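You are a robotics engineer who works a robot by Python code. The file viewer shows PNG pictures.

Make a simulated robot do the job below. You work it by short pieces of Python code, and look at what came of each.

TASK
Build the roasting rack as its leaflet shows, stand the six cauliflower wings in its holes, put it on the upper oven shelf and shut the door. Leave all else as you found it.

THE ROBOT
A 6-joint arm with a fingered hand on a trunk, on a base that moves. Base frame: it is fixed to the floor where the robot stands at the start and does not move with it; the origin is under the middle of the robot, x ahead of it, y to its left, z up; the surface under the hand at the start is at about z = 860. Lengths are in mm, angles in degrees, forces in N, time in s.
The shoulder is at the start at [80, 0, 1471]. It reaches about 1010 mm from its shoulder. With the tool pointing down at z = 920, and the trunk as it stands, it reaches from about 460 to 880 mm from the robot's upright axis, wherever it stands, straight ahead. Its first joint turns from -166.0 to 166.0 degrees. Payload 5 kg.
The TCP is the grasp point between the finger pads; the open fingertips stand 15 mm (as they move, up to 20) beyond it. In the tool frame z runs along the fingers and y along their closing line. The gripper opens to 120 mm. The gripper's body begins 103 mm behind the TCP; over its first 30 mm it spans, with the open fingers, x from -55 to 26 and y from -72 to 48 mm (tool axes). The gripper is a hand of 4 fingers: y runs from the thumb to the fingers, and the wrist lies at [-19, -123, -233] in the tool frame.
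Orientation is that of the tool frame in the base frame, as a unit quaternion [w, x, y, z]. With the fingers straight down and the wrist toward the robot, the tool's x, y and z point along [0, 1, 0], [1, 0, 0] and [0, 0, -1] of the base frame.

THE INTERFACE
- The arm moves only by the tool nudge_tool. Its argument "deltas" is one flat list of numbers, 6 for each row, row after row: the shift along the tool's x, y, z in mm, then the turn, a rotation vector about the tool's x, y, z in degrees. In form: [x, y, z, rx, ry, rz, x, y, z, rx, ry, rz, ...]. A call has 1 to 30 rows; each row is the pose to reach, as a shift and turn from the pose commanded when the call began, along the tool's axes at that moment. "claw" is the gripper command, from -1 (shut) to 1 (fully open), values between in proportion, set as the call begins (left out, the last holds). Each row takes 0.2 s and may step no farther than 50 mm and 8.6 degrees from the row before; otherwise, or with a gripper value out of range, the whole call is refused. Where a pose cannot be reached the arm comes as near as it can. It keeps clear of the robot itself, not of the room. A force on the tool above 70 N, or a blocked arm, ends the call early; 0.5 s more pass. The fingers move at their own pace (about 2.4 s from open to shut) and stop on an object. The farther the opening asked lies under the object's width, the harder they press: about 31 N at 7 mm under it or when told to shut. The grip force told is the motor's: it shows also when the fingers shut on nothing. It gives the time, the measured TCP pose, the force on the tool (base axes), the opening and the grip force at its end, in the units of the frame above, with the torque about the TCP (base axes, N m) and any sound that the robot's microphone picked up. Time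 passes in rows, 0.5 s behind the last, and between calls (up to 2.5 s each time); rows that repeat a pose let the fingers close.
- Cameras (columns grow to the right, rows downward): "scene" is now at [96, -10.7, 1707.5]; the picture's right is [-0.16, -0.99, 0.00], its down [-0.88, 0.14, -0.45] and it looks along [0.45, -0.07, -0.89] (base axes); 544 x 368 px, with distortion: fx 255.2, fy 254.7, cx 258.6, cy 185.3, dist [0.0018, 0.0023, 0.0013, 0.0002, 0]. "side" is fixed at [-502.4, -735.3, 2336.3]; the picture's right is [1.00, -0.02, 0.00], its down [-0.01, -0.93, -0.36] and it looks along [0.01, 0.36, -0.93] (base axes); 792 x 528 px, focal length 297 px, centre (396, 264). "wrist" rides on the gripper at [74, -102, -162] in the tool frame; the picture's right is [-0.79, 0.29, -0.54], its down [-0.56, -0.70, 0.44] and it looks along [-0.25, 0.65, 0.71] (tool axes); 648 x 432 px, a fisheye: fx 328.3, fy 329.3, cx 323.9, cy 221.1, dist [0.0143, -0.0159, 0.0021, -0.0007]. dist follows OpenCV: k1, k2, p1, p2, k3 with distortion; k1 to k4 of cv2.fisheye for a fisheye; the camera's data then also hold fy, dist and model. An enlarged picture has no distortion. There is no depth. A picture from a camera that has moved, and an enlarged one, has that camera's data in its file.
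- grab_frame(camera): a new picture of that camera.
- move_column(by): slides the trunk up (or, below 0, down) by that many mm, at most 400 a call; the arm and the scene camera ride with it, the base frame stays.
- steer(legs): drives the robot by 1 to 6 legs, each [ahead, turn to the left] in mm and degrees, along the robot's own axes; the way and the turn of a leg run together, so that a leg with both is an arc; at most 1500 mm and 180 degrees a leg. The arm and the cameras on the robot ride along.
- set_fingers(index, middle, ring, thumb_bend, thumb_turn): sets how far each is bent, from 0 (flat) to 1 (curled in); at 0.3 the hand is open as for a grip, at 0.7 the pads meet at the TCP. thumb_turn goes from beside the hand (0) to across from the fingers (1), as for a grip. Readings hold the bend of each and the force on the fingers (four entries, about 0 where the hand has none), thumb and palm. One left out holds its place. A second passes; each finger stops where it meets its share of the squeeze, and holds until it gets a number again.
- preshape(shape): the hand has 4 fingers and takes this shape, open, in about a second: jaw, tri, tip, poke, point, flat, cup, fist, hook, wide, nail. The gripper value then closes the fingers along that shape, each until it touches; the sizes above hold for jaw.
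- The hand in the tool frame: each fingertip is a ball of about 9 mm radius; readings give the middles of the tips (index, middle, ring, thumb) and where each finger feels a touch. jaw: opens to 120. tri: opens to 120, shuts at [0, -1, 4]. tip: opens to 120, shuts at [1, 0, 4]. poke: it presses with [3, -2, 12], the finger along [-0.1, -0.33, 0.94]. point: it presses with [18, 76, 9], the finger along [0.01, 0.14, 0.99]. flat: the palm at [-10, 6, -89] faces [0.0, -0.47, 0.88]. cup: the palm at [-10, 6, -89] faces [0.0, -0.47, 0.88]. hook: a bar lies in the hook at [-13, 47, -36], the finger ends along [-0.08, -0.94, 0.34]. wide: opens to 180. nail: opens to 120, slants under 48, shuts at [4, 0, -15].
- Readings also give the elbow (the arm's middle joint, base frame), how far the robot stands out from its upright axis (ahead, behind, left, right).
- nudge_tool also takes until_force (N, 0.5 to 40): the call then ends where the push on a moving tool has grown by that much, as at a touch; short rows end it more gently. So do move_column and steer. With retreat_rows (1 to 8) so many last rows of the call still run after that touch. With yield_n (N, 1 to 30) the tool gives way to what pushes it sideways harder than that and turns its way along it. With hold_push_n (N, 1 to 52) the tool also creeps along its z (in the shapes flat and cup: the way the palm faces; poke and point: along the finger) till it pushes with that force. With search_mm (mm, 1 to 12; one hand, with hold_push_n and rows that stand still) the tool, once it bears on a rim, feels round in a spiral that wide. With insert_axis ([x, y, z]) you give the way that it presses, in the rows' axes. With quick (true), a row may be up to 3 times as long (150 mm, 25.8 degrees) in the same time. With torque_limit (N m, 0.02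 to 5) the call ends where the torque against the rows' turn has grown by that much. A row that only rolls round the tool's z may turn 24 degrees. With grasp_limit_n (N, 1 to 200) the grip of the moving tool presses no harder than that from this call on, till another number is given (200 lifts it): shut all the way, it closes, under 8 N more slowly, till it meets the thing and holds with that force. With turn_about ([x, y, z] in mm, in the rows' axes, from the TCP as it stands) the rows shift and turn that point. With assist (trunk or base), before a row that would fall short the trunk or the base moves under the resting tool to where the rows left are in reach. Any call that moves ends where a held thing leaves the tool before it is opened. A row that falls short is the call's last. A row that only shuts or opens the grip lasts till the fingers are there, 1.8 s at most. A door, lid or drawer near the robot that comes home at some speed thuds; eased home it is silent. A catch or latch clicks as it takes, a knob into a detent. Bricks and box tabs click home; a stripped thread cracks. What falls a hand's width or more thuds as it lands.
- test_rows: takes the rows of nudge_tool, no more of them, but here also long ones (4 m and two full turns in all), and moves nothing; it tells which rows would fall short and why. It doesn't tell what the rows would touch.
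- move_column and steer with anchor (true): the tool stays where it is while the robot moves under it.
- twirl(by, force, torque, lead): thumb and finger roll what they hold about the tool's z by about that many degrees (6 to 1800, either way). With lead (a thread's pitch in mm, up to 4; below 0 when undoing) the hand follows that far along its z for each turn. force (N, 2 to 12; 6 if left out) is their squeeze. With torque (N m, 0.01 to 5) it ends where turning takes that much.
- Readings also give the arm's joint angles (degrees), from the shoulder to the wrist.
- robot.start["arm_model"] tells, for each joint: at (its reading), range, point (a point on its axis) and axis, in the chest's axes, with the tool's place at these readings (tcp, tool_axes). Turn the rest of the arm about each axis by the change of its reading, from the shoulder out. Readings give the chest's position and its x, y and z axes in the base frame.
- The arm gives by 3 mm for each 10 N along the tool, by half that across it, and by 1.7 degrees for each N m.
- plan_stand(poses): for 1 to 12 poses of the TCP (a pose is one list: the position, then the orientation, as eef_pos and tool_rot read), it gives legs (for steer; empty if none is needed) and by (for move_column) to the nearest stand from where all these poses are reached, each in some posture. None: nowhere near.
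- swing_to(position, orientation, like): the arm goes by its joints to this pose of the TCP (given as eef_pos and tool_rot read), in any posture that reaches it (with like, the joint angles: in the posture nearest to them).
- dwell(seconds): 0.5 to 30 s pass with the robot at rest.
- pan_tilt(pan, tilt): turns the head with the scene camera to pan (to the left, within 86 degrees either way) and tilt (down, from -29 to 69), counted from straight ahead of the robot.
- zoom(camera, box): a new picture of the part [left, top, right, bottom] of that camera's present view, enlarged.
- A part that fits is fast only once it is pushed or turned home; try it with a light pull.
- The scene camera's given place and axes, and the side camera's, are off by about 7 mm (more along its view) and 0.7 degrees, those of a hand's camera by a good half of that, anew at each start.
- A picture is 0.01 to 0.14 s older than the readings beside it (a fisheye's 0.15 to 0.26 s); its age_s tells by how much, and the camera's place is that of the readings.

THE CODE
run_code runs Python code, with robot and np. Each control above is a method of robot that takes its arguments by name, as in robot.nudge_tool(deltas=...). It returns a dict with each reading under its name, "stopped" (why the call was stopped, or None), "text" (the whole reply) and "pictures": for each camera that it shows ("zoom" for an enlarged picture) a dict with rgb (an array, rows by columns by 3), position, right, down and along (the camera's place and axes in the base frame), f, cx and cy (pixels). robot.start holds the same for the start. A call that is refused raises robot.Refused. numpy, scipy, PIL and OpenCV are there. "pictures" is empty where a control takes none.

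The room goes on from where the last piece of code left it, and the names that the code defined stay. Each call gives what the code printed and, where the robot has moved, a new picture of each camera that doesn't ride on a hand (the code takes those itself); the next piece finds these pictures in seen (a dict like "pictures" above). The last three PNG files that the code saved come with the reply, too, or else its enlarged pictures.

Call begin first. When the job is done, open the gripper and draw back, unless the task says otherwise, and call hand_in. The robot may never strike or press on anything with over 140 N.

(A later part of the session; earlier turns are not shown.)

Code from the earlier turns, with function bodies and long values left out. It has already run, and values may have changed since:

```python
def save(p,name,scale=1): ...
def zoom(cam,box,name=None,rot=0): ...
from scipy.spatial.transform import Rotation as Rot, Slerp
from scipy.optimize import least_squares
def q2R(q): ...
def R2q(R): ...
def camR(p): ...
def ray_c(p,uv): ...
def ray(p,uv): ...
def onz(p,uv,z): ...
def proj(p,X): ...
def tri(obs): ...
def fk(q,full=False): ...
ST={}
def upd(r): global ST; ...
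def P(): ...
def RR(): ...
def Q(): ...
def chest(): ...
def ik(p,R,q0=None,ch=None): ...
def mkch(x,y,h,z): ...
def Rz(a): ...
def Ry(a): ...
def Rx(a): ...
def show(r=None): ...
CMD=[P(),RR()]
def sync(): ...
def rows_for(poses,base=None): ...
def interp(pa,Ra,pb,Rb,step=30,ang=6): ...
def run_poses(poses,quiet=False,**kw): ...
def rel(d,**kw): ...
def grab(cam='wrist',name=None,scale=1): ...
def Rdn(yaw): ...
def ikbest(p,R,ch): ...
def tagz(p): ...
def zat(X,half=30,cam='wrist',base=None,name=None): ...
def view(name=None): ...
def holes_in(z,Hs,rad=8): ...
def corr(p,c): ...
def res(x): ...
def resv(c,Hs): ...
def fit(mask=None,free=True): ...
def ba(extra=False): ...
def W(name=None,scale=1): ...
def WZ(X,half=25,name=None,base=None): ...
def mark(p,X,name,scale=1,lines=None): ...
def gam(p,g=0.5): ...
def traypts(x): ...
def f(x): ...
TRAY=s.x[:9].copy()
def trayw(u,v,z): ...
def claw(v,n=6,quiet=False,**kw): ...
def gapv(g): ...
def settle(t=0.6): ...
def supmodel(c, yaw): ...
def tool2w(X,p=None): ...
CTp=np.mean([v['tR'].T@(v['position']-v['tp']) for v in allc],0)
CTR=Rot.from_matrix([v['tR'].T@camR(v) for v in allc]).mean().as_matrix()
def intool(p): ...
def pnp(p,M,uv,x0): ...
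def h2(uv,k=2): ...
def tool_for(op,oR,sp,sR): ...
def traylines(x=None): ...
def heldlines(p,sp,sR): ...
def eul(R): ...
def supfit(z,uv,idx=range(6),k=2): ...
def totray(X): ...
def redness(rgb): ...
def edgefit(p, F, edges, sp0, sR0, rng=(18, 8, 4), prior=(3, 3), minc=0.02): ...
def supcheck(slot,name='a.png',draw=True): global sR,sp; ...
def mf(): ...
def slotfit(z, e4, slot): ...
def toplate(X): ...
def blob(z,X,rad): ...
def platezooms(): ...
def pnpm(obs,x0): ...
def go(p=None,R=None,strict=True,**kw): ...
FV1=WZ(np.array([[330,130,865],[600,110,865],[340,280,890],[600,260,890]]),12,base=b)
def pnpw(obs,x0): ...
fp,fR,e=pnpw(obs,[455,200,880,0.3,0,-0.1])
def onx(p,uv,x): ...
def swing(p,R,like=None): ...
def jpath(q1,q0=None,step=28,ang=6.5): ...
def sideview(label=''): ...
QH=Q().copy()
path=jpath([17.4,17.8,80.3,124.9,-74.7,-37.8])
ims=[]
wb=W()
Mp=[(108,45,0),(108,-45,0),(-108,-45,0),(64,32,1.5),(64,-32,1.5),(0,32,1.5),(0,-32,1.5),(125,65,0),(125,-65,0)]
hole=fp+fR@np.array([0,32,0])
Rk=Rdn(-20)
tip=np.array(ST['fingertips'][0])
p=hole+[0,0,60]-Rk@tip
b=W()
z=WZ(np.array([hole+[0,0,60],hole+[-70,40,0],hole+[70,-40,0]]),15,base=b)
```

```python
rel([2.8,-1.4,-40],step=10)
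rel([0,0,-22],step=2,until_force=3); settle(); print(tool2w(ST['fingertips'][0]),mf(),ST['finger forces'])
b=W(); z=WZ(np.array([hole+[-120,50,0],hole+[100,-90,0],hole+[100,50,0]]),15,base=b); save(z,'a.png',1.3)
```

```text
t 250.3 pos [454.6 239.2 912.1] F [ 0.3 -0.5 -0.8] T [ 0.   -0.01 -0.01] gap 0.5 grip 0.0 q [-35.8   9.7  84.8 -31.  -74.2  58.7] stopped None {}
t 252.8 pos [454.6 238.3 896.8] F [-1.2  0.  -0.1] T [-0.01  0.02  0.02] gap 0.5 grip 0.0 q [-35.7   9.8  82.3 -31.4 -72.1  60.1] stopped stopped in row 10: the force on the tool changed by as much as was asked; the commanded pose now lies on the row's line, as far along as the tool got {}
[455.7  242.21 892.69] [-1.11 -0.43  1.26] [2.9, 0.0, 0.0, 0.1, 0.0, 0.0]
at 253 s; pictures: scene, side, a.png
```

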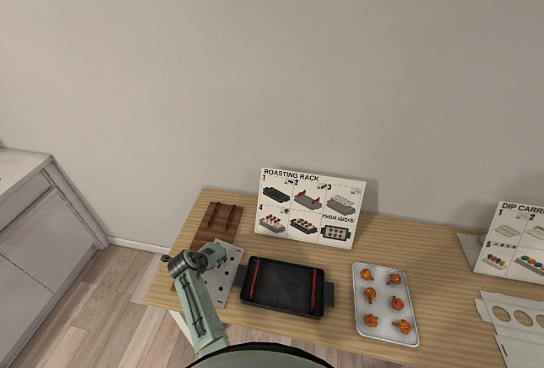

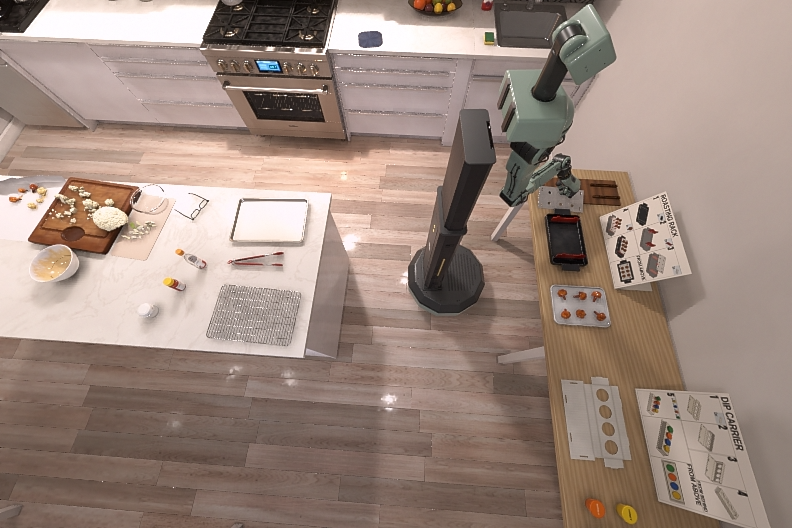

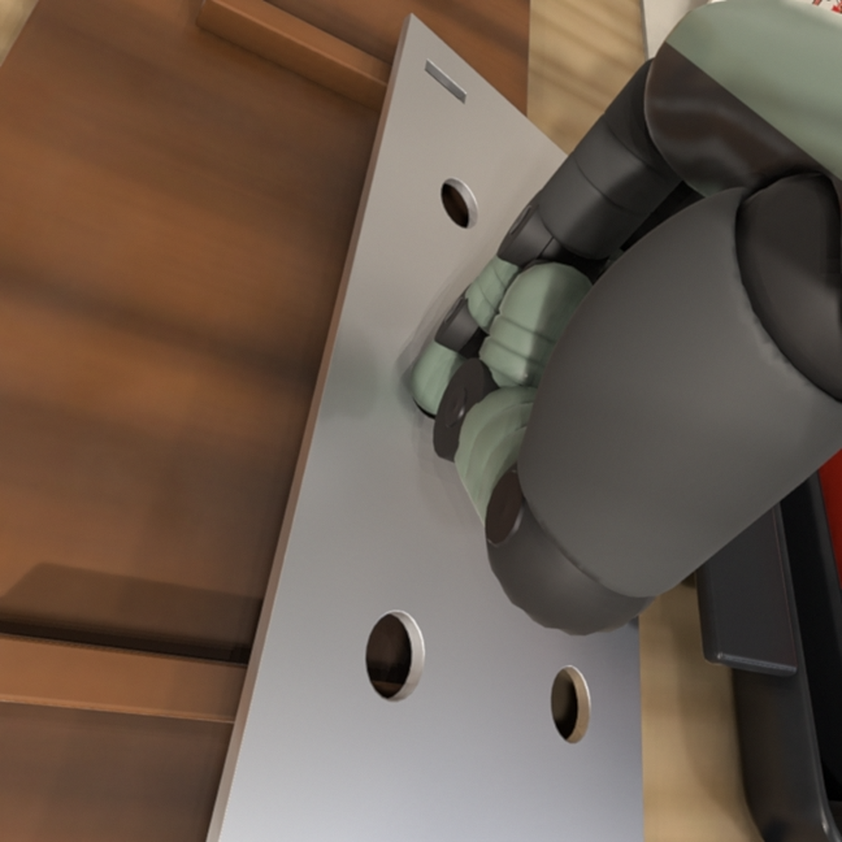

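```python
r=rel([0,0,0],hold=4,hold_push_n=5,check=False); print(mf())
r=rel([3,18,0],step=1.5,hold_push_n=5); print(ST['fingertips'][0])
b=W(); save(b,'b.png')
r=rel([3,18,0],step=1.5,hold_push_n=5); print(ST['fingertips'][0])
b=W('a.png',1.5)
```

```text
t 254.7 pos [453.1 237.8 893.3] F [ 1.1 -1.2  0.3] T [ 0.04 -0.01  0.  ] gap 0.5 grip 0.2 q [-35.8   9.7  81.7 -31.5 -71.5  60.5] stopped None {}
[ 0.18 -0.44  1.58]
t 257.8 pos [455.3 257.5 889. ] F [ 0.4 -1.4  2. ] T [ 0.   -0.1   0.03] gap 0.5 grip 0.1 q [-37.6  11.5  78.6 -32.5 -71.3  62.9] stopped None {}
[5.8, -7.5, 0.2]
t 260.9 pos [456.4 273.5 885.8] F [ 1.8 -2.3  4.1] T [ 0.   -0.06  0.  ] gap 0.5 grip 0.1 q [-39.2  13.5  75.4 -33.  -71.1  65.1] stopped None {}
[5.6, -9.3, -0.6]
at 261 s; pictures: scene, side, b.png, a.png
```

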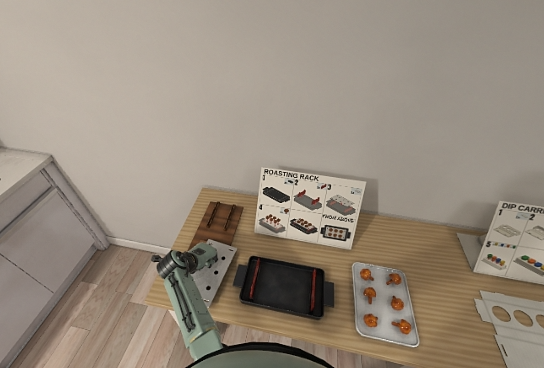

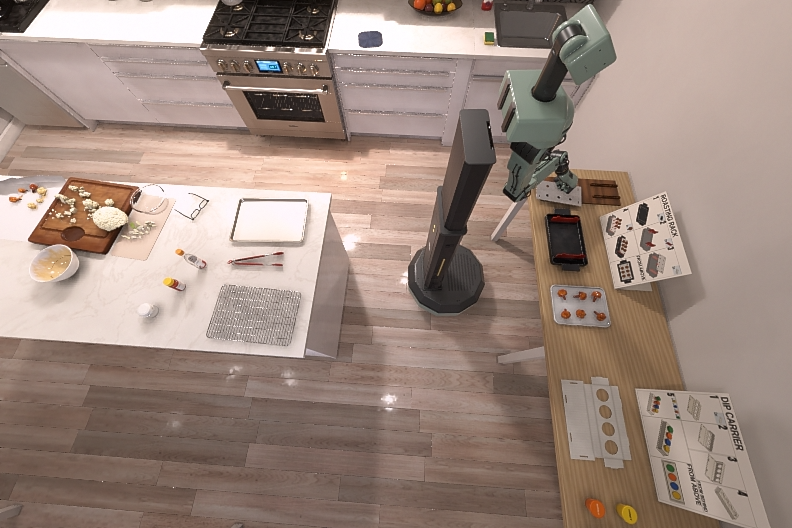

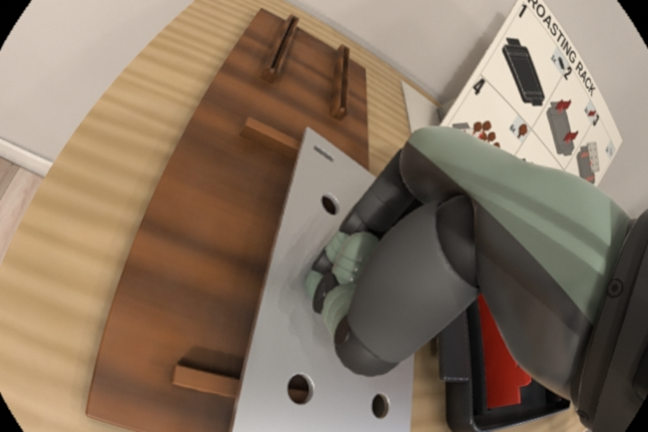

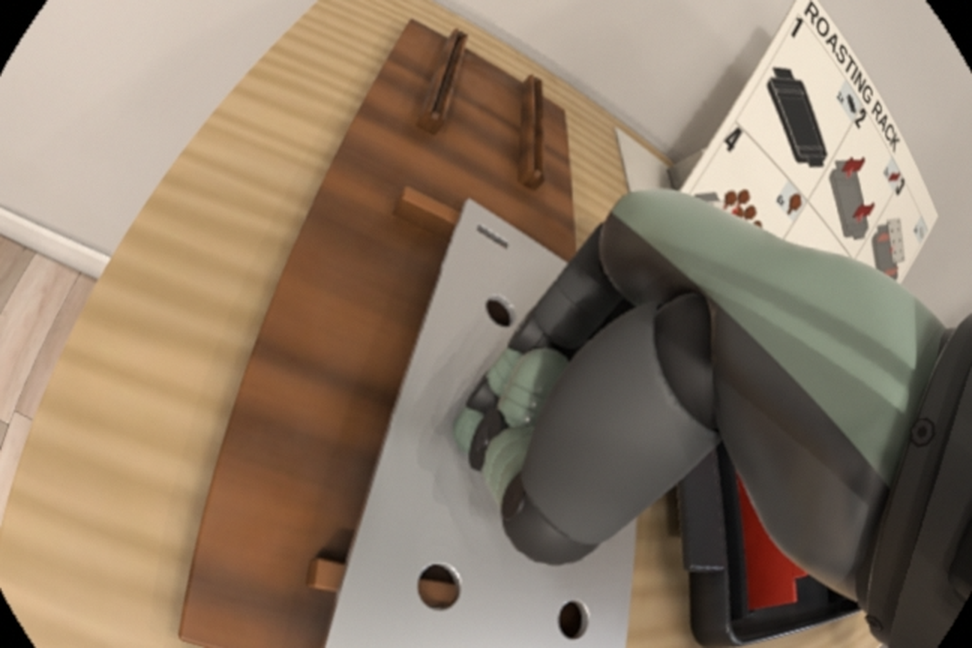

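```python
rel([-3,0,12],step=1.5); print(mf()); rel([0,0,100],step=15)
upd(robot.preshape(shape='wide')); 
go([450,200,1030],Rdn(10)); settle()
b=W(); z=WZ(np.array([[320,190,885],[580,150,885],[340,340,885],[600,300,885]]),10,base=b); save(z,'a.png',1.5); FV3=z
```

```text
t 263.2 pos [454.  275.4 896.4] F [-0.3  1.1  1.5] T [0.01 0.   0.01] gap 0.5 grip 0.1 q [-39.4  13.1  77.6 -32.7 -72.8  64.1] stopped None {}
None
t 265.2 pos [451.7 274.6 996.1] F [-0.5 -0.1  0.6] T [ 0.03  0.02 -0.01] gap 0.5 grip 0.0 q [-39.4  13.5  93.8 -31.1 -87.   55.2] stopped None {}
t 267.8 pos [ 449.9  202.  1028.3] F [-1.2 -0.2 -1.3] T [-0.04 -0.01  0.02] gap 180.1 grip 0.0 q [-24.    5.  110.7  -8.7 -79.7  12.6] stopped None {}
at 268 s; pictures: scene, side, a.png
```

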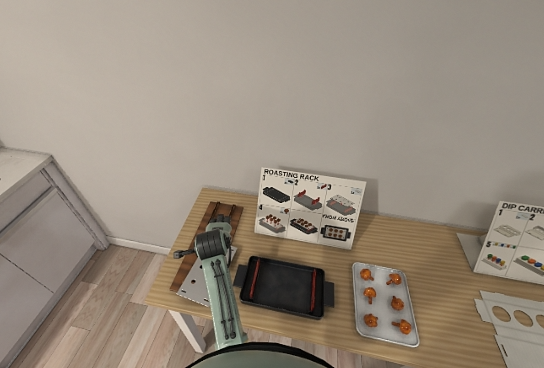

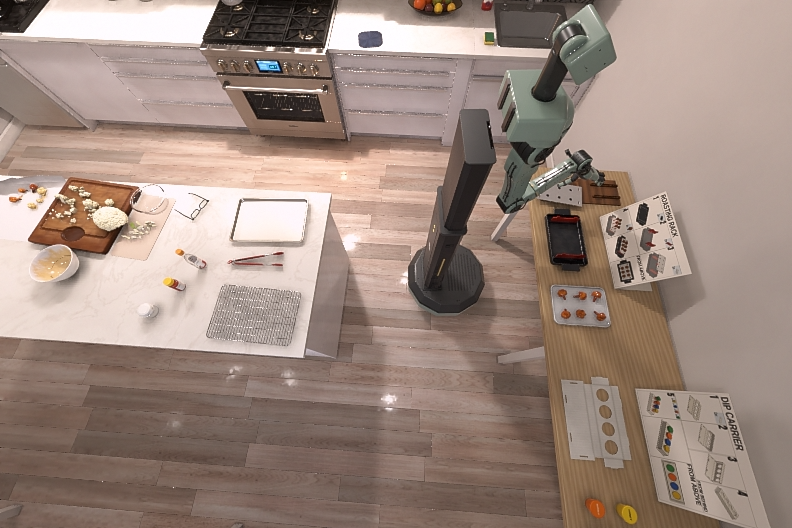

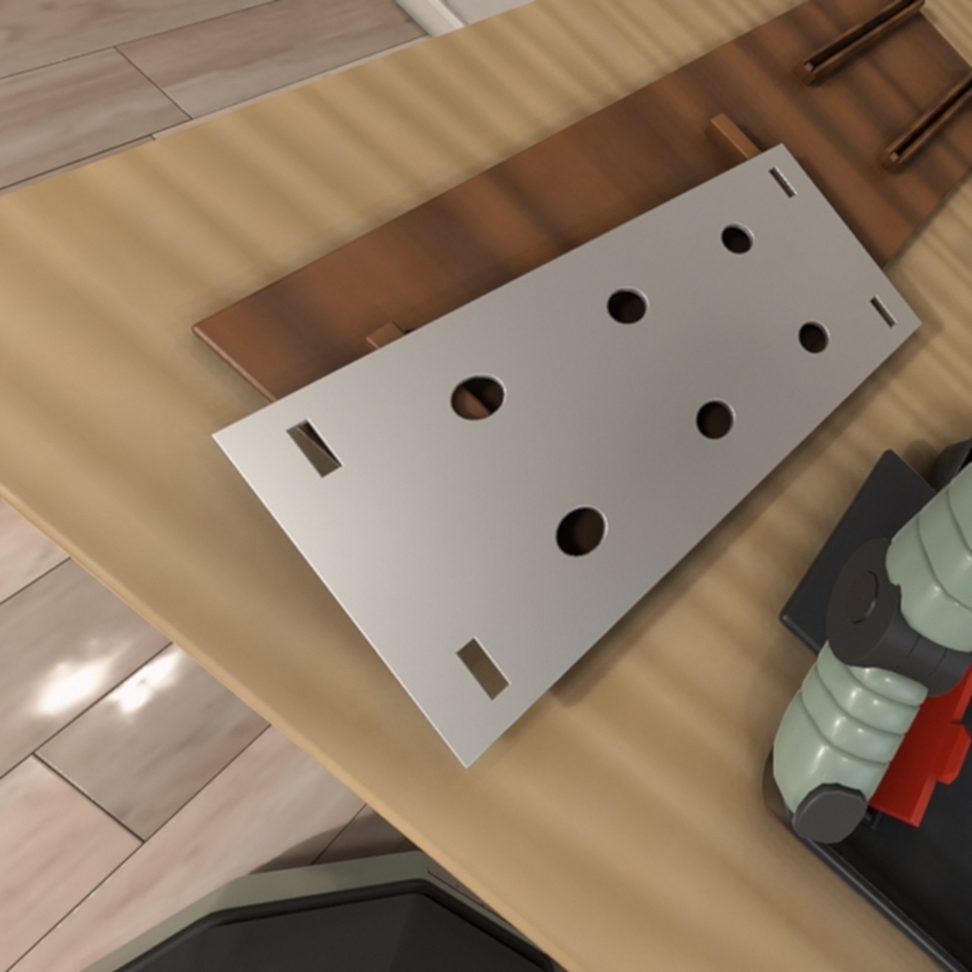

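```python
k=1.5
obs=[(FV3,(-125,65,0),h2((212,436),k)),(FV3,(125,65,0),h2((782,143),k)),(FV3,(125,-65,0),h2((921,323),k)),(FV3,(-125,-65,0),h2((467,768),k)),
(FV3,(-64,32,0),h2((478.5,397),k)),(FV3,(0,32,0),h2((628,306),k)),(FV3,(64,32,0),h2((738,238),k)),(FV3,(-64,-32,0),h2((582,531),k)),(FV3,(0,-32,0),h2((716,419),k)),(FV3,(64,-32,0),h2((815,337),k))]
fp,fR,e=pnpw(obs,[450,245,886,0.,0,-0.2]); print(fp,Rot.from_matrix(fR).as_euler('ZYX',degrees=True),np.abs(e).max())
X=onz(FV3,np.array([o[2] for o in obs]),886.5); print(X); pc=X[4:].mean(0); pyaw=np.degrees(np.arctan2(*((X[6]+X[9]-X[4]-X[7])[1::-1]))); print(pc,pyaw)
print('board edge',onz(FV3,h2([(192,329),(890,260),(960,190)],k),869),'handle',onz(FV3,h2([(782,618),(890,451)],k),887.5))
for p,y in [(np.r_[pc[:2],878],pyaw+90),(np.r_[pc[:2],935],pyaw+90),([440,100,935],35),(trayw(0,0,935),-4.5),(trayw(0,0,908),-4.5)]:
    print(ik(p,Rdn(y)))
poses=interp(P(),RR(),np.r_[pc[:2],878],Rdn(pyaw+90),1000,1000)+[(np.array([440,100,935.]),Rdn(35)),(trayw(0,0,935),Rdn(-4.5)),(trayw(0,0,908),Rdn(-4.5))]
print(robot.test_rows(deltas=rows_for(poses))['text'])
```

```text
[446.44 248.63 888.32] [-12.73   0.4    0.08] 0.5737602121883405
[[339.13 340.52 886.5 ]
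 [583.56 285.49 886.5 ]
 [554.19 156.82 886.5 ]
 [310.07 212.05 886.5 ]
 [391.26 294.27 886.5 ]
 [453.88 279.85 886.5 ]
 [516.98 265.79 886.5 ]
 [377.15 231.59 886.5 ]
 [439.98 217.26 886.5 ]
 [502.87 202.6  886.5 ]]
[447.02 248.56 886.5 ] -12.871307607036105
board edge [[358.91 378.52 869.  ]
 [586.99 189.43 869.  ]
 [677.52 176.34 869.  ]] handle [[394.34 144.53 887.5 ]
 [481.32 136.97 887.5 ]]
(array([-14.84,  15.89,  70.53,  34.35, -70.78, -69.34]), 9.941846595654434e-12)
(array([-14.83,  15.1 ,  81.25,  32.86, -79.06, -63.65]), 3.6577912565140537e-13)
(array([ -2.02,   0.2 , 100.18,  20.49, -69.34, -34.89]), 2.8835357094474667e-13)
(array([  8.88,  -6.34, 107.03,   2.93, -63.8 ,  -4.79]), 4.887589273145111e-13)
(array([  8.88,  -6.47, 102.63,   3.05, -59.28,  -5.05]), 6.795582535625428e-13)
every row is in reach
fingertips at the last pose, as now bent (base frame): [[523.0, -40.0, 926.0], [521.0, -63.0, 926.0], [520.0, -84.0, 930.0], [323.0, -32.0, 926.0]]
at 268 s; pictures: scene, side
```

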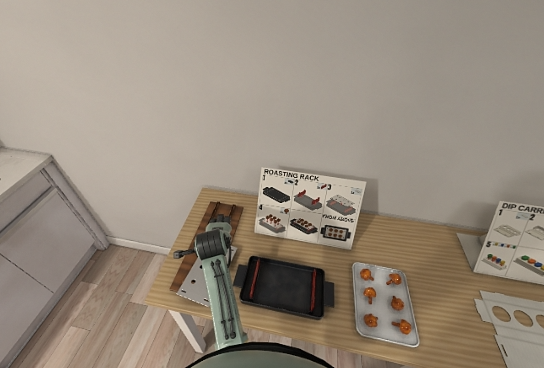

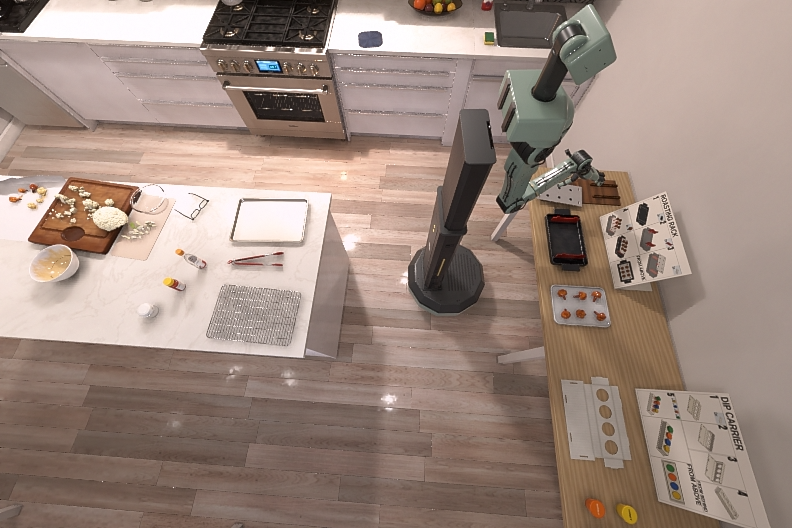

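```python
claw(0.64,n=4,quiet=True)
Rp=Rdn(pyaw+90)@Rx(-3)
tp=np.r_[446.8,248.6,0]+Rdn(pyaw+90)@np.array([3,0,0])
go(tp+[0,0,990],Rp,step=25); go(tp+[0,0,915],Rp,step=15); settle()
err=P()-(tp+[0,0,915]); print(err)
go(tp+[0,0,879.5]-err*[1,1,1],Rp,step=3,until_force=4); settle(); show(); print(mf(), ST['fingertips'])
claw(0.5,n=4); print(mf())
claw(0.3,n=8,grasp_limit_n=18); print(mf(), ST.get('touch'))
rel([0,0,5],step=1.5); settle(1); show(); print(mf(),ST['fingertips'],ST['finger forces'],ST.get('touch'))
b=W('a.png',1.5)
```

```text
t 273.1 pos [444.3 251.3 988.2] F [-0.3  0.   0.1] T [0.   0.01 0.  ] gap 147.4 grip 0.0 q [-14.   14.5  90.1  35.  -85.1 -60.1] stopped None {}
t 274.6 pos [443.1 248.8 914.3] F [ 0.2 -0.2 -0.4] T [0.01 0.   0.  ] gap 147.4 grip 0.1 q [-14.   14.1  78.1  36.2 -75.1 -67.3] stopped None {}
[-0.68  1.63 -1.5 ]
t 277.9 pos [444.4 248.8 877.9] F [ 0.2  0.2 -0.5] T [-0.06 -0.03 -0.02] gap 147.4 grip 0.1 q [-13.8  14.8  71.2  37.4 -70.2 -71.3] stopped None {}
t 278.5 pos [444.5 248.8 878.2] F [-0.7  0.   0.1] T [-0.05  0.    0.03] gap 147.4 grip 0.1 q [-13.8  14.8  71.3  37.4 -70.2 -71.3] stopped None {}
[ 0.29  0.31 -0.39] [[7.0, 81.9, -5.9], [-13.6, 83.2, -4.5], [-35.3, 83.7, -9.4], [0.1, -84.1, -5.5]]
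t 280.1 pos [444.4 248.8 878.1] F [ 0.2 -0.5 -0.7] T [-0.02 -0.03  0.01] gap 136.6 grip 0.1 q [-13.8  14.8  71.2  37.4 -70.2 -71.3] stopped None {}
   tips [[7.8, 76.6, -0.2], [-14.2, 77.3, 0.6], [-35.6, 76.7, -4.2], [-0.4, -77.3, -1.9]] ff [0.2, 0.1, 0.0, 0.0, 0.1, 0.0] bend [0.28, 0.27, 0.26, 0.12, 0.98]
[ 0.03  0.08 -0.16]
t 282.1 pos [443.4 249.3 879.9] F [ 0.  -1.   1.4] T [0.17 0.05 0.1 ] gap 128.1 grip 18.2 q [-13.7  14.8  71.1  37.8 -70.3 -71.6] stopped None {}
   tips [[8.1, 74.6, 0.5], [-14.5, 71.5, 2.1], [-34.6, 72.5, -2.0], [0.3, -73.0, 0.0]] ff [12.2, 6.2, 3.3, 0.0, 21.0, 0.0] bend [0.28, 0.29, 0.28, 0.37, 0.97]
[ 0.12 -0.12  1.1 ] [[7.9, 67.7, -5.2], [-14.0, 67.1, -0.6], [-35.8, 66.6, -4.2], [0.5, -64.9, -11.8]]
t 283.1 pos [444.4 250.1 883.8] F [ 0.2 -1.1 -2.9] T [0.04 0.   0.  ] gap 127.7 grip 18.2 q [-13.8  14.7  72.   37.4 -70.8 -70.9] stopped None {}
t 284.1 pos [444.7 250.2 883.9] F [-0.3 -0.2 -2.6] T [0.03 0.02 0.01] gap 127.1 grip 18.5 q [-13.8  14.8  72.   37.3 -70.8 -70.8] stopped None {}
[-0.08  0.14 -2.69] [[8.1, 74.0, 1.0], [-14.5, 71.5, 2.1], [-35.8, 73.3, -1.3], [-1.5, -74.2, 0.1]] [11.5, 6.1, 2.4, 0.0, 18.9, 0.0] [[7.9, 65.7, -4.0], [-13.8, 66.4, -0.9], [-35.9, 66.0, -4.1], [0.0, -65.2, -10.8]]
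at 284 s; pictures: scene, side, a.png
```

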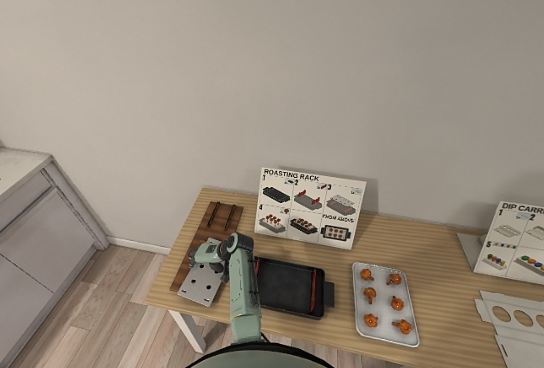

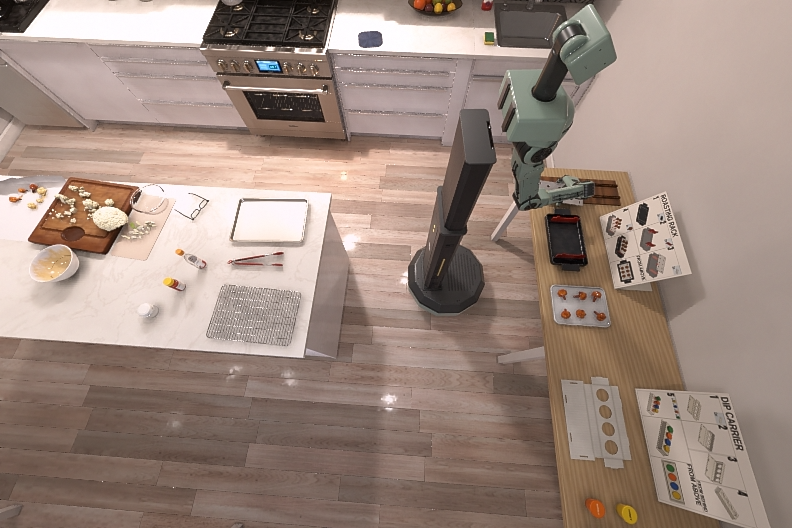

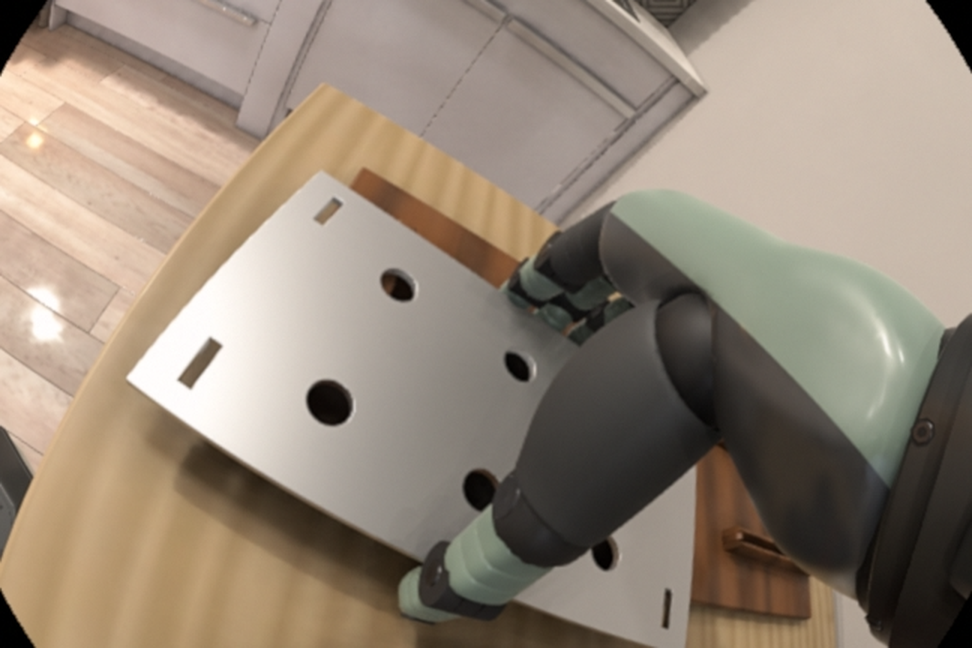

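```python
def gs(): print('   touch',ST.get('touch'),'ff',ST['finger forces'][:5],'gap',ST['finger_gap'])
rel([0,0,8],step=2); gs()
go(CMD[0]+[10,35,0],Rz(6)@CMD[1],step=6,ang=1.5); gs()
p0,R0=CMD[0].copy(),CMD[1].copy()
go(p0+[0,-15,0],Rz(-8)@R0,step=15,ang=4); gs()
go(p0,R0,step=15,ang=4); gs()
settle(4); show(); gs(); print(mf(),ST['fingertips'])
b=W('a.png',1.5)
```

```text
t 285.2 pos [443.3 249.4 891.6] F [ 0.3  0.2 -2.7] T [-0.02  0.01 -0.01] gap 127.1 grip 18.2 q [-13.8  14.5  73.8  36.9 -72.  -69.8] stopped None {}
   touch [[7.3, 65.8, -3.4], [-13.7, 65.4, -0.1], [-35.8, 66.4, -4.1], [-0.5, -65.4, -10.7]] ff [11.1, 6.2, 2.7, 0.1, 19.1] gap 127.1
t 287.0 pos [454.4 284.7 890.9] F [ 0.4  0.1 -2.7] T [0.   0.02 0.02] gap 126.9 grip 18.2 q [-16.9  19.7  66.2  38.2 -71.7 -73.8] stopped None {}
   touch [[8.4, 65.6, -2.2], [-14.1, 66.2, 0.6], [-36.7, 66.8, -4.3], [-0.3, -64.6, -10.4]] ff [9.9, 6.3, 3.5, 0.0, 18.8] gap 126.9
t 287.9 pos [454.1 269.  892.6] F [ 0.4  0.2 -2. ] T [ 0.03 -0.03 -0.02] gap 126.8 grip 18.0 q [-15.9  16.1  71.6  36.3 -69.1 -66.6] stopped None {}
   touch [[7.6, 66.6, -2.5], [-14.6, 65.5, 0.2], [-35.4, 65.3, -3.2], [0.1, -65.0, -9.7]] ff [9.8, 6.5, 4.5, 0.0, 19.7] gap 126.8
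t 288.8 pos [454.6 283.4 893. ] F [ 0.2 -0.3 -4. ] T [0.03 0.02 0.  ] gap 126.5 grip 18.0 q [-16.8  19.8  66.2  38.1 -72.1 -73.7] stopped None {}
   touch [[8.7, 65.9, -2.7], [-14.0, 66.2, -0.4], [-35.7, 65.9, -3.0], [0.9, -65.8, -10.1]] ff [9.7, 6.4, 4.7, 0.0, 19.9] gap 126.5
t 292.8 pos [453.8 283.1 892.5] F [ 0.1  0.4 -3.4] T [ 0.01  0.03 -0.05] gap 126.4 grip 17.7 q [-16.8  19.7  66.4  38.1 -72.1 -73.6] stopped None {}
   touch [[8.2, 67.4, -2.2], [-13.3, 67.3, -0.1], [-35.8, 66.5, -2.8], [0.0, -65.3, -9.7]] ff [11.1, 7.5, 6.0, 0.1, 23.9] gap 126.4
[ 0.02  0.11 -3.26] [[7.8, 74.3, 1.4], [-13.7, 72.1, 2.9], [-34.4, 73.0, -1.0], [0.1, -73.4, -0.3]]
at 293 s; pictures: scene, side, a.png
```

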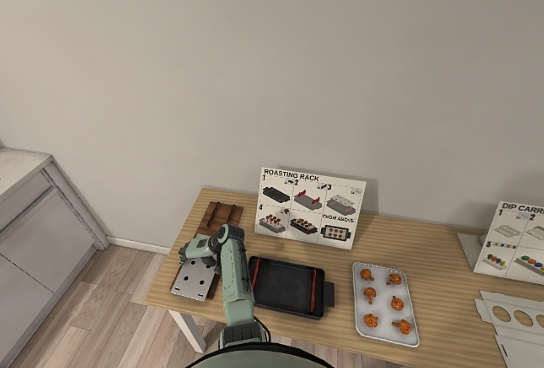

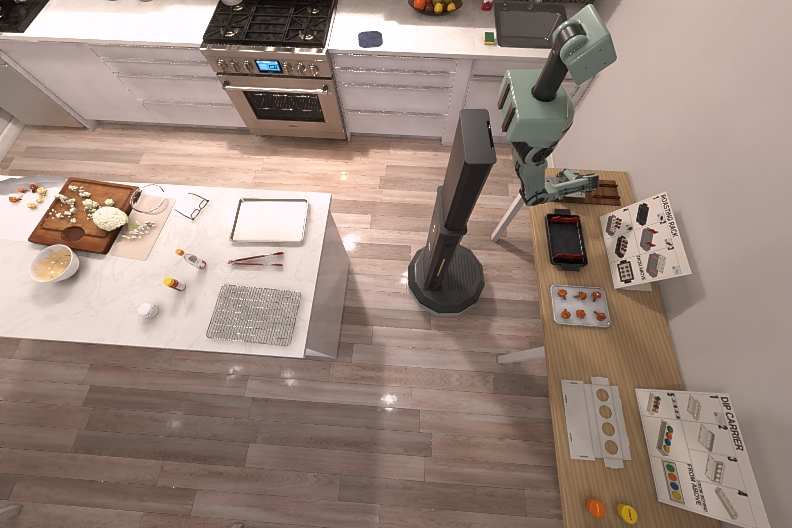

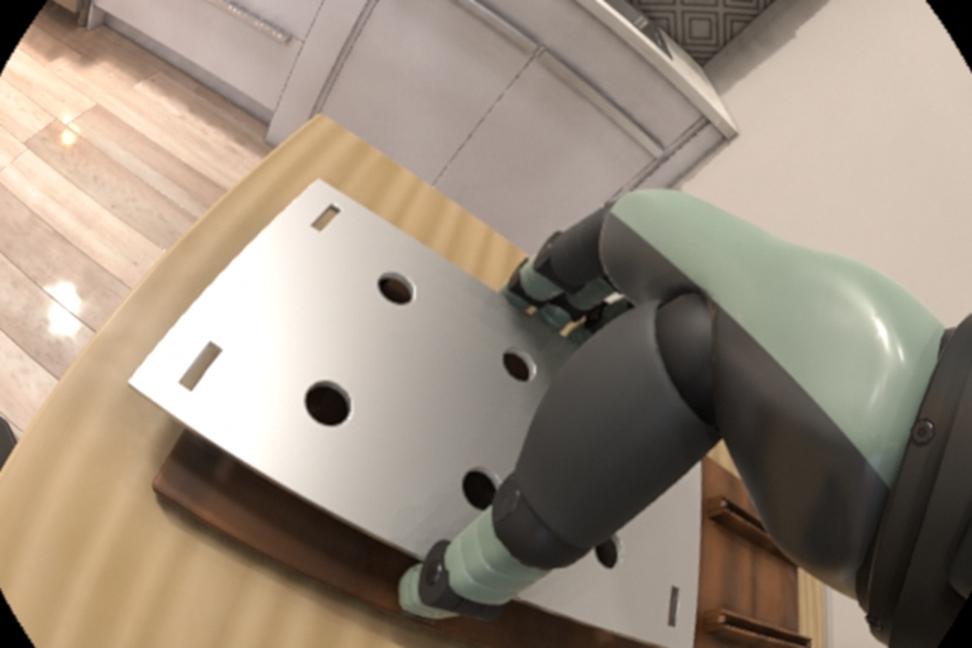

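```python
def smooth(p,R,n=30,lift=None):
    p0,R0=CMD[0].copy(),CMD[1].copy(); rv=Rot.from_matrix(R0.T@R).as_rotvec(); out=[]
    for k in range(1,n+1):
        s_=k/n; s_=s_*s_*(3-2*s_); out.append((p0+(np.array(p)-p0)*s_,R0@Rot.from_rotvec(rv*s_).as_matrix()))
    return out
def gos(p,R=None,n=15,**kw):
    R=CMD[1] if R is None else R
    r=run_poses(smooth(p,R,n),**kw)
    if r['stopped'] and 'until_force' not in kw: raise Exception(r['stopped'])
    if not r['stopped'] and np.linalg.norm(P()-p)>12: print(r['text'][-300:]); sync(); raise Exception('short')
    return r
gos(CMD[0]+[0,0,49],n=7); gs()
Rt=Rdn(TRAY[2])@Rx(-3)
tgt=trayw(0,3,941)
gos(tgt,Rt,n=26); gs()
b,zs=platezooms()
save(np.hstack([gam(z,.7) for z in zs]),'a.png'); save(b,'b.png',1.5)
```

```text
t 294.5 pos [453.4 284.  941.5] F [-0.3 -0.1 -3.2] T [-0.02  0.01  0.02] gap 126.4 grip 17.5 q [-16.9  18.9  75.6  36.7 -78.7 -68.2] stopped None {}
   touch [[7.9, 66.4, -1.6], [-14.0, 67.0, -0.5], [-35.9, 67.1, -4.3], [-0.4, -64.8, -9.7]] ff [11.2, 7.5, 6.0, 0.0, 23.7] gap 126.4
t 300.0 pos [423.6 -37.2 939.2] F [-0.3  0.3 -2.5] T [ 0.05 -0.04 -0.01] gap 128.7 grip 18.7 q [  7.8  -8.2 108.7   2.  -60.6  -3.9] stopped None {}
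   touch [[8.8, 66.8, -1.9], [-13.7, 65.7, -0.5], [-35.2, 66.4, -3.4], [-0.3, -65.2, -10.0]] ff [10.2, 7.7, 5.5, 0.1, 22.3] gap 128.7
at 300 s; pictures: scene, side, a.png, b.png
```

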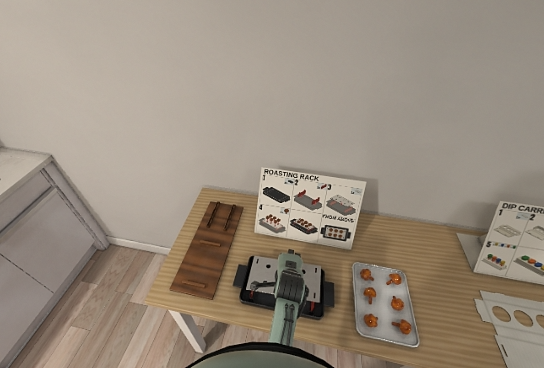

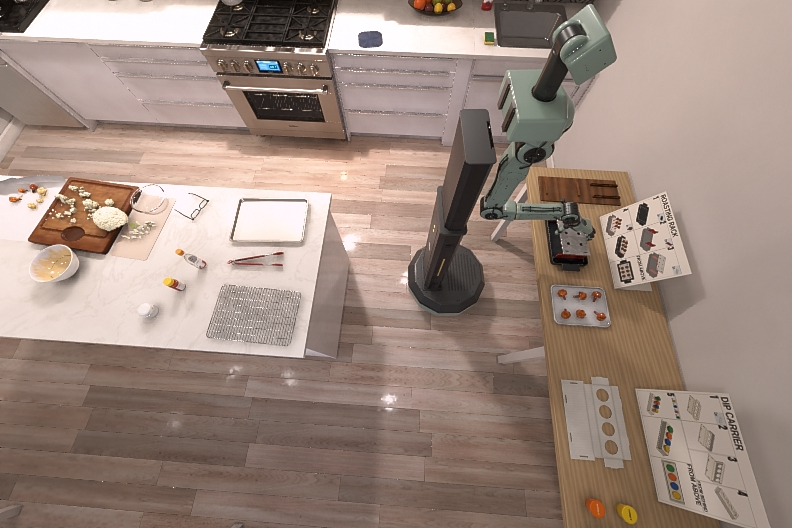

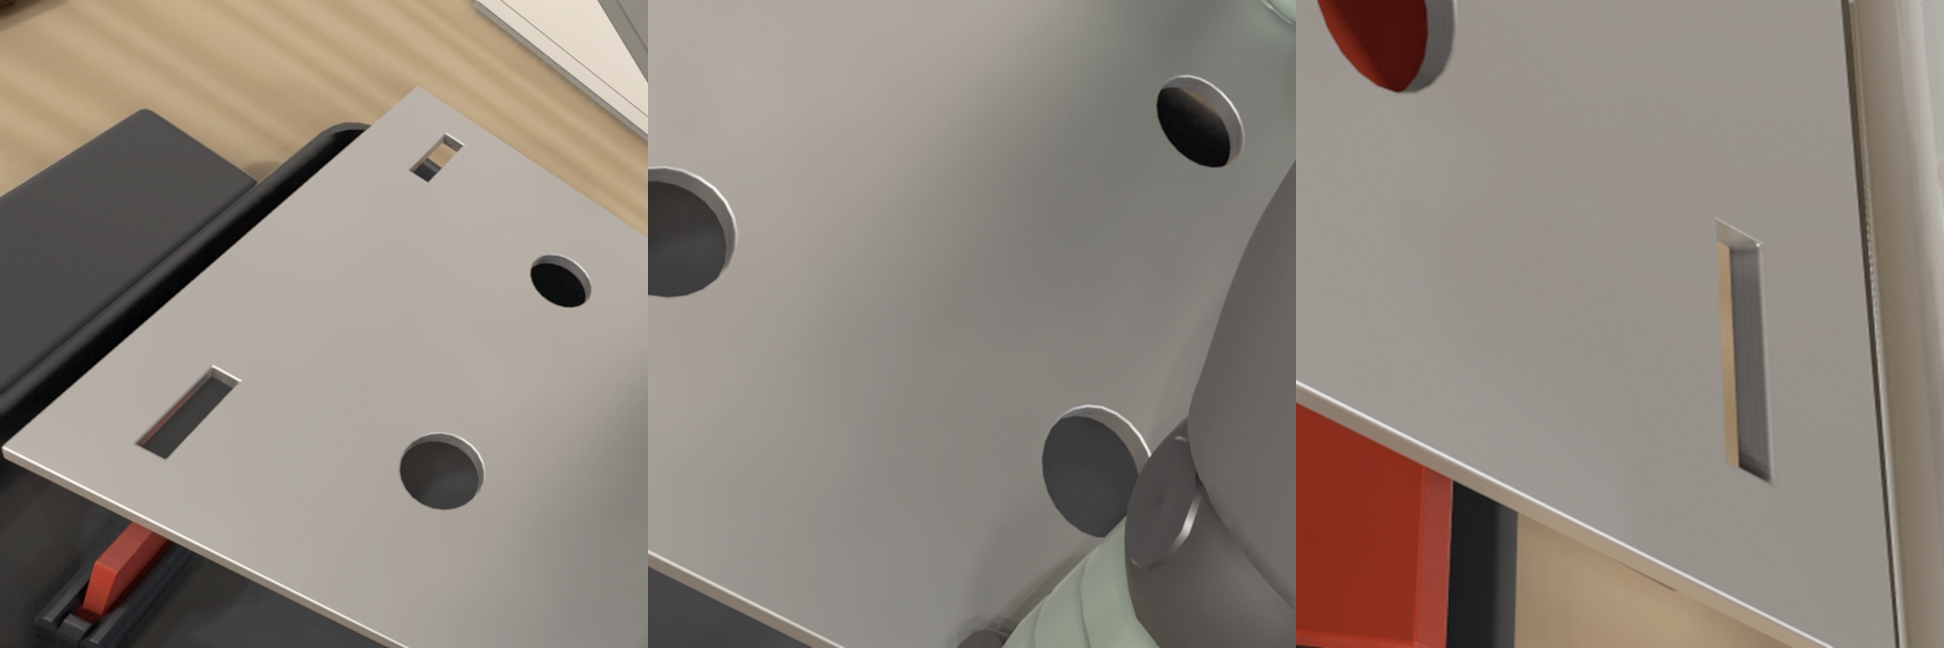

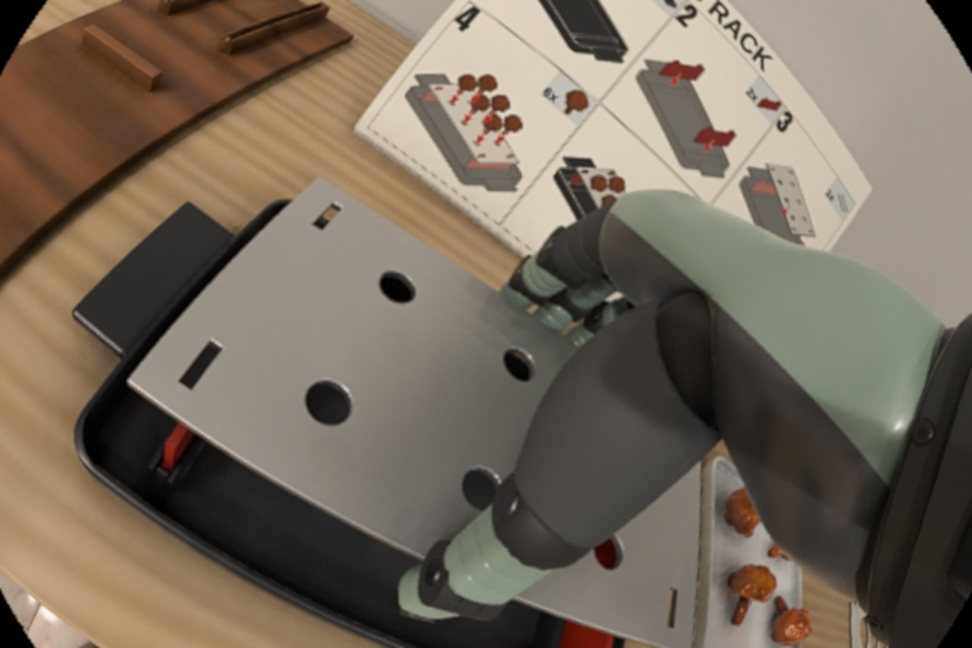

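```python
pp,pR,e=pnpm([(zs[0],(108,45,0),(437.3,157)),(zs[0],(108,-45,0),(189.5,411.5)),(zs[0],(64,32,0),(561,281)),(zs[0],(64,-32,0),(442,470.5)),(zs[0],(125,65,0),(419,86)),(zs[0],(125,-65,0),(2,447)),
 (zs[1],(0,32,0),(552.5,121)),(zs[2],(-108,-45,0),(448.5,351))],[0,0,-4,0,0,0])
print(pp,eul(pR),e)
def picpose(z): Rw=camR(z)@CTR.T; return z['position']-Rw@CTp,Rw
pw,Rw=picpose(zs[0])
S4=np.array([(108,45,0),(108,-45,0),(-108,45,0),(-108,-45,0)],float)
print(totray((S4@pR.T+pp)@Rw.T+pw))
print('left support near top',totray(onz(zs[0],[(95,562),(112,571)],915.5)),'handle',totray(onz(zs[0],[(146,108)],887)))
zA=WZ(np.array([trayw(-75,108,900)]),25,base=b); zB=WZ(np.array([trayw(-65,-108,915)]),25,base=b)
sb=grab('scene'); uv=proj(sb,np.array([trayw(-90,150,890),trayw(90,-150,940)])); SZ=zoom('scene',[uv[0,0]-3,uv[1,1]-8,uv[1,0]+3,uv[0,1]+12])
save(np.hstack([gam(zA,.6),gam(zB,.6)]),'a.png'); save(gam(SZ,.7),'b.png',2)
```

```text
[-2.31  0.11 -8.01] [ 2.51 -4.55  0.35] [-0.34  0.26  0.35 -0.42  0.19 -0.11 -0.48  0.64 -0.52 -0.29  0.19 -0.16  0.46  0.2   0.01 -0.  ]
[[  44.26  110.46  939.23]
 [ -45.73  111.29  938.54]
 [  42.14 -104.72  957.89]
 [ -47.86 -103.89  957.2 ]]
left support near top [[-69.33 109.37 915.5 ]
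 [-69.41 106.13 915.5 ]] handle [ 45.48 184.68 887.  ]
at 300 s; pictures: a.png, b.png
```

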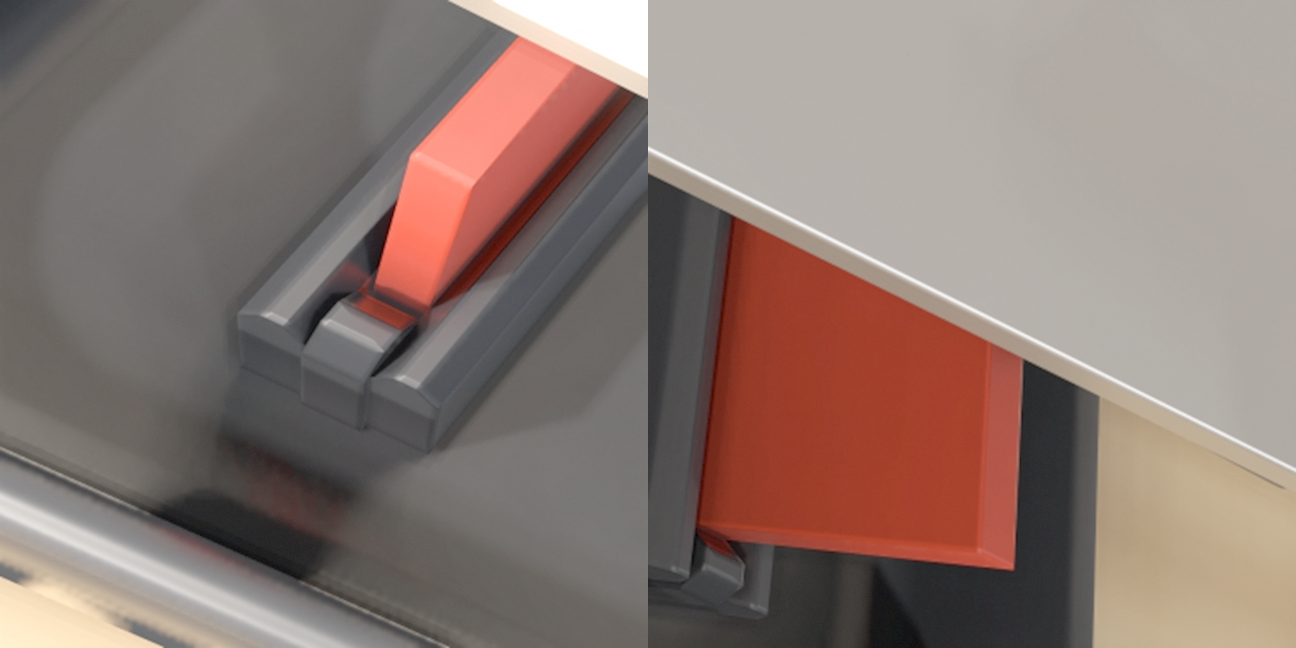

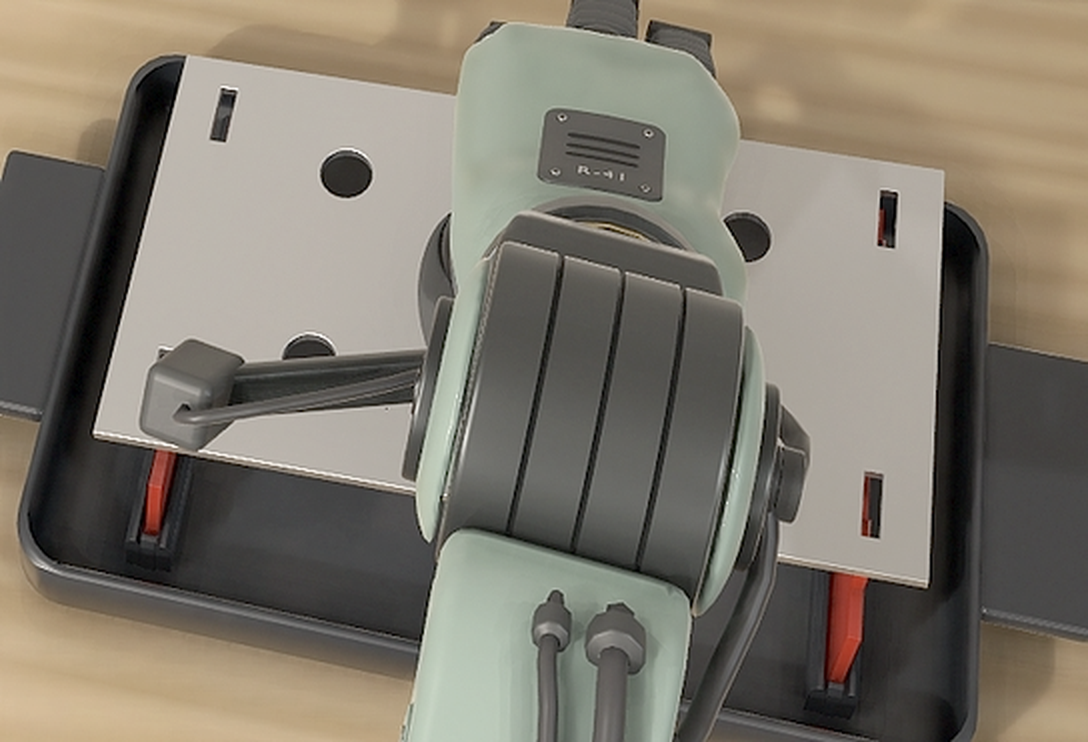

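```python
k=1.5
zsA=None
sets=[[(FV3,('c',-1,1),h2((212,436),k)),(FV3,('c',1,1),h2((782,143),k)),(FV3,('c',1,-1),h2((921,323),k)),(FV3,('c',-1,-1),h2((467,768),k)),
(FV3,('h',-1,1),h2((478.5,397),k)),(FV3,('h',0,1),h2((628,306),k)),(FV3,('h',1,1),h2((738,238),k)),(FV3,('h',-1,-1),h2((582,531),k)),(FV3,('h',0,-1),h2((716,419),k)),(FV3,('h',1,-1),h2((815,337),k)),
(FV3,('s',-1,1),h2((314,447),k)),(FV3,('s',-1,-1),h2((483,668),k)),(FV3,('s',1,1),h2((783,181),k)),(FV3,('s',1,-1),h2((883,310.5),k))],
[(FV1,('c',-1,1),h2((111,355),k)),(FV1,('c',1,1),h2((790,292),k)),(FV1,('c',1,-1),h2((891,497),k)),(FV1,('c',-1,-1),h2((353,728),k)),
(FV1,('h',-1,1),h2((418,415),k)),(FV1,('h',0,1),h2((595,384),k)),(FV1,('h',1,1),h2((724,362),k)),(FV1,('h',-1,-1),h2((510,566),k)),(FV1,('h',0,-1),h2((667,513),k)),(FV1,('h',1,-1),h2((782,474),k)),(FV1,('s',-1,1),h2((227,404),k)),(FV1,('s',-1,-1),h2((385,651),k))],
[(zs[0],('s',1,1),(437.3,157)),(zs[0],('s',1,-1),(189.5,411.5)),(zs[0],('h',1,1),(561,281)),(zs[0],('h',1,-1),(442,470.5)),(zs[0],('c',1,1),(419,86)),(zs[0],('c',1,-1),(2,447)),(zs[1],('h',0,1),(552.5,121)),(zs[2],('s',-1,-1),(448.5,351))]]
def mp(t,d): 
    a_={'c':d[0:2],'s':d[2:4],'h':(64,d[4])}[t[0]]; return np.array([t[1]*a_[0],t[2]*a_[1],0.])
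x0=np.r_[125,65,108,45,32, 446,248,888,0,0,-.22, 451,212,880,.25,0,-.13, pp,Rot.from_matrix(pR).as_rotvec()]
def f(x):
    r=[]
    for i,S in enumerate(sets):
        y=x[5+6*i:11+6*i]
        for p,t,uv in S:
            pc_=intool(p) if i==2 else p
            r.append((proj(pc_,Rot.from_rotvec(y[3:]).as_matrix()@mp(t,x)+y[:3])-uv)/p['f']*250)
    return np.concatenate(r)
s=least_squares(f,x0); print(s.x[:5],np.abs(s.fun).max(),np.sqrt(np.mean(s.fun**2))); 
for i in range(3): y=s.x[5+6*i:11+6*i]; print(y[:3],np.degrees(y[3:]))
PD=s.x[:5]; pp=s.x[17:20]; pR=Rot.from_rotvec(s.x[20:23]).as_matrix()
S4=np.array([mp(('s',i,j),PD) for i in (1,-1) for j in (1,-1)])
print(totray((S4@pR.T+pp)@Rw.T+pw))
print('L',totray(onz(zA,[(411,154),(472,184)],915.5)),'rails',totray(onz(zA,[(268,311),(410,378)],882.5)))
print('R',totray(onz(zB,[(329,550),(367,570)],915.5)))
```

```text
[124.51  65.49 107.91  45.87  31.96] 0.5347892704916056 0.2022985994959499
[446.2  248.8  888.67] [ -0.07   0.03 -12.78]
[450.24 211.73 880.82] [13.71 -0.03 -7.85]
[-2.3   0.51 -7.84] [ 3.43 -4.2   0.17]
[[  45.11  110.55  938.99]
 [ -46.62  111.15  939.78]
 [  43.84 -104.57  956.36]
 [ -47.89 -103.96  957.15]]
L [[-69.35 109.34 915.5 ]
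 [-69.34 105.39 915.5 ]] rails [[-74.27 114.36 882.5 ]
 [-74.28 104.06 882.5 ]]
R [[ -71.   -108.05  915.5 ]
 [ -71.09 -112.58  915.5 ]]
at 300 s; pictures: none, as the robot has not moved
```

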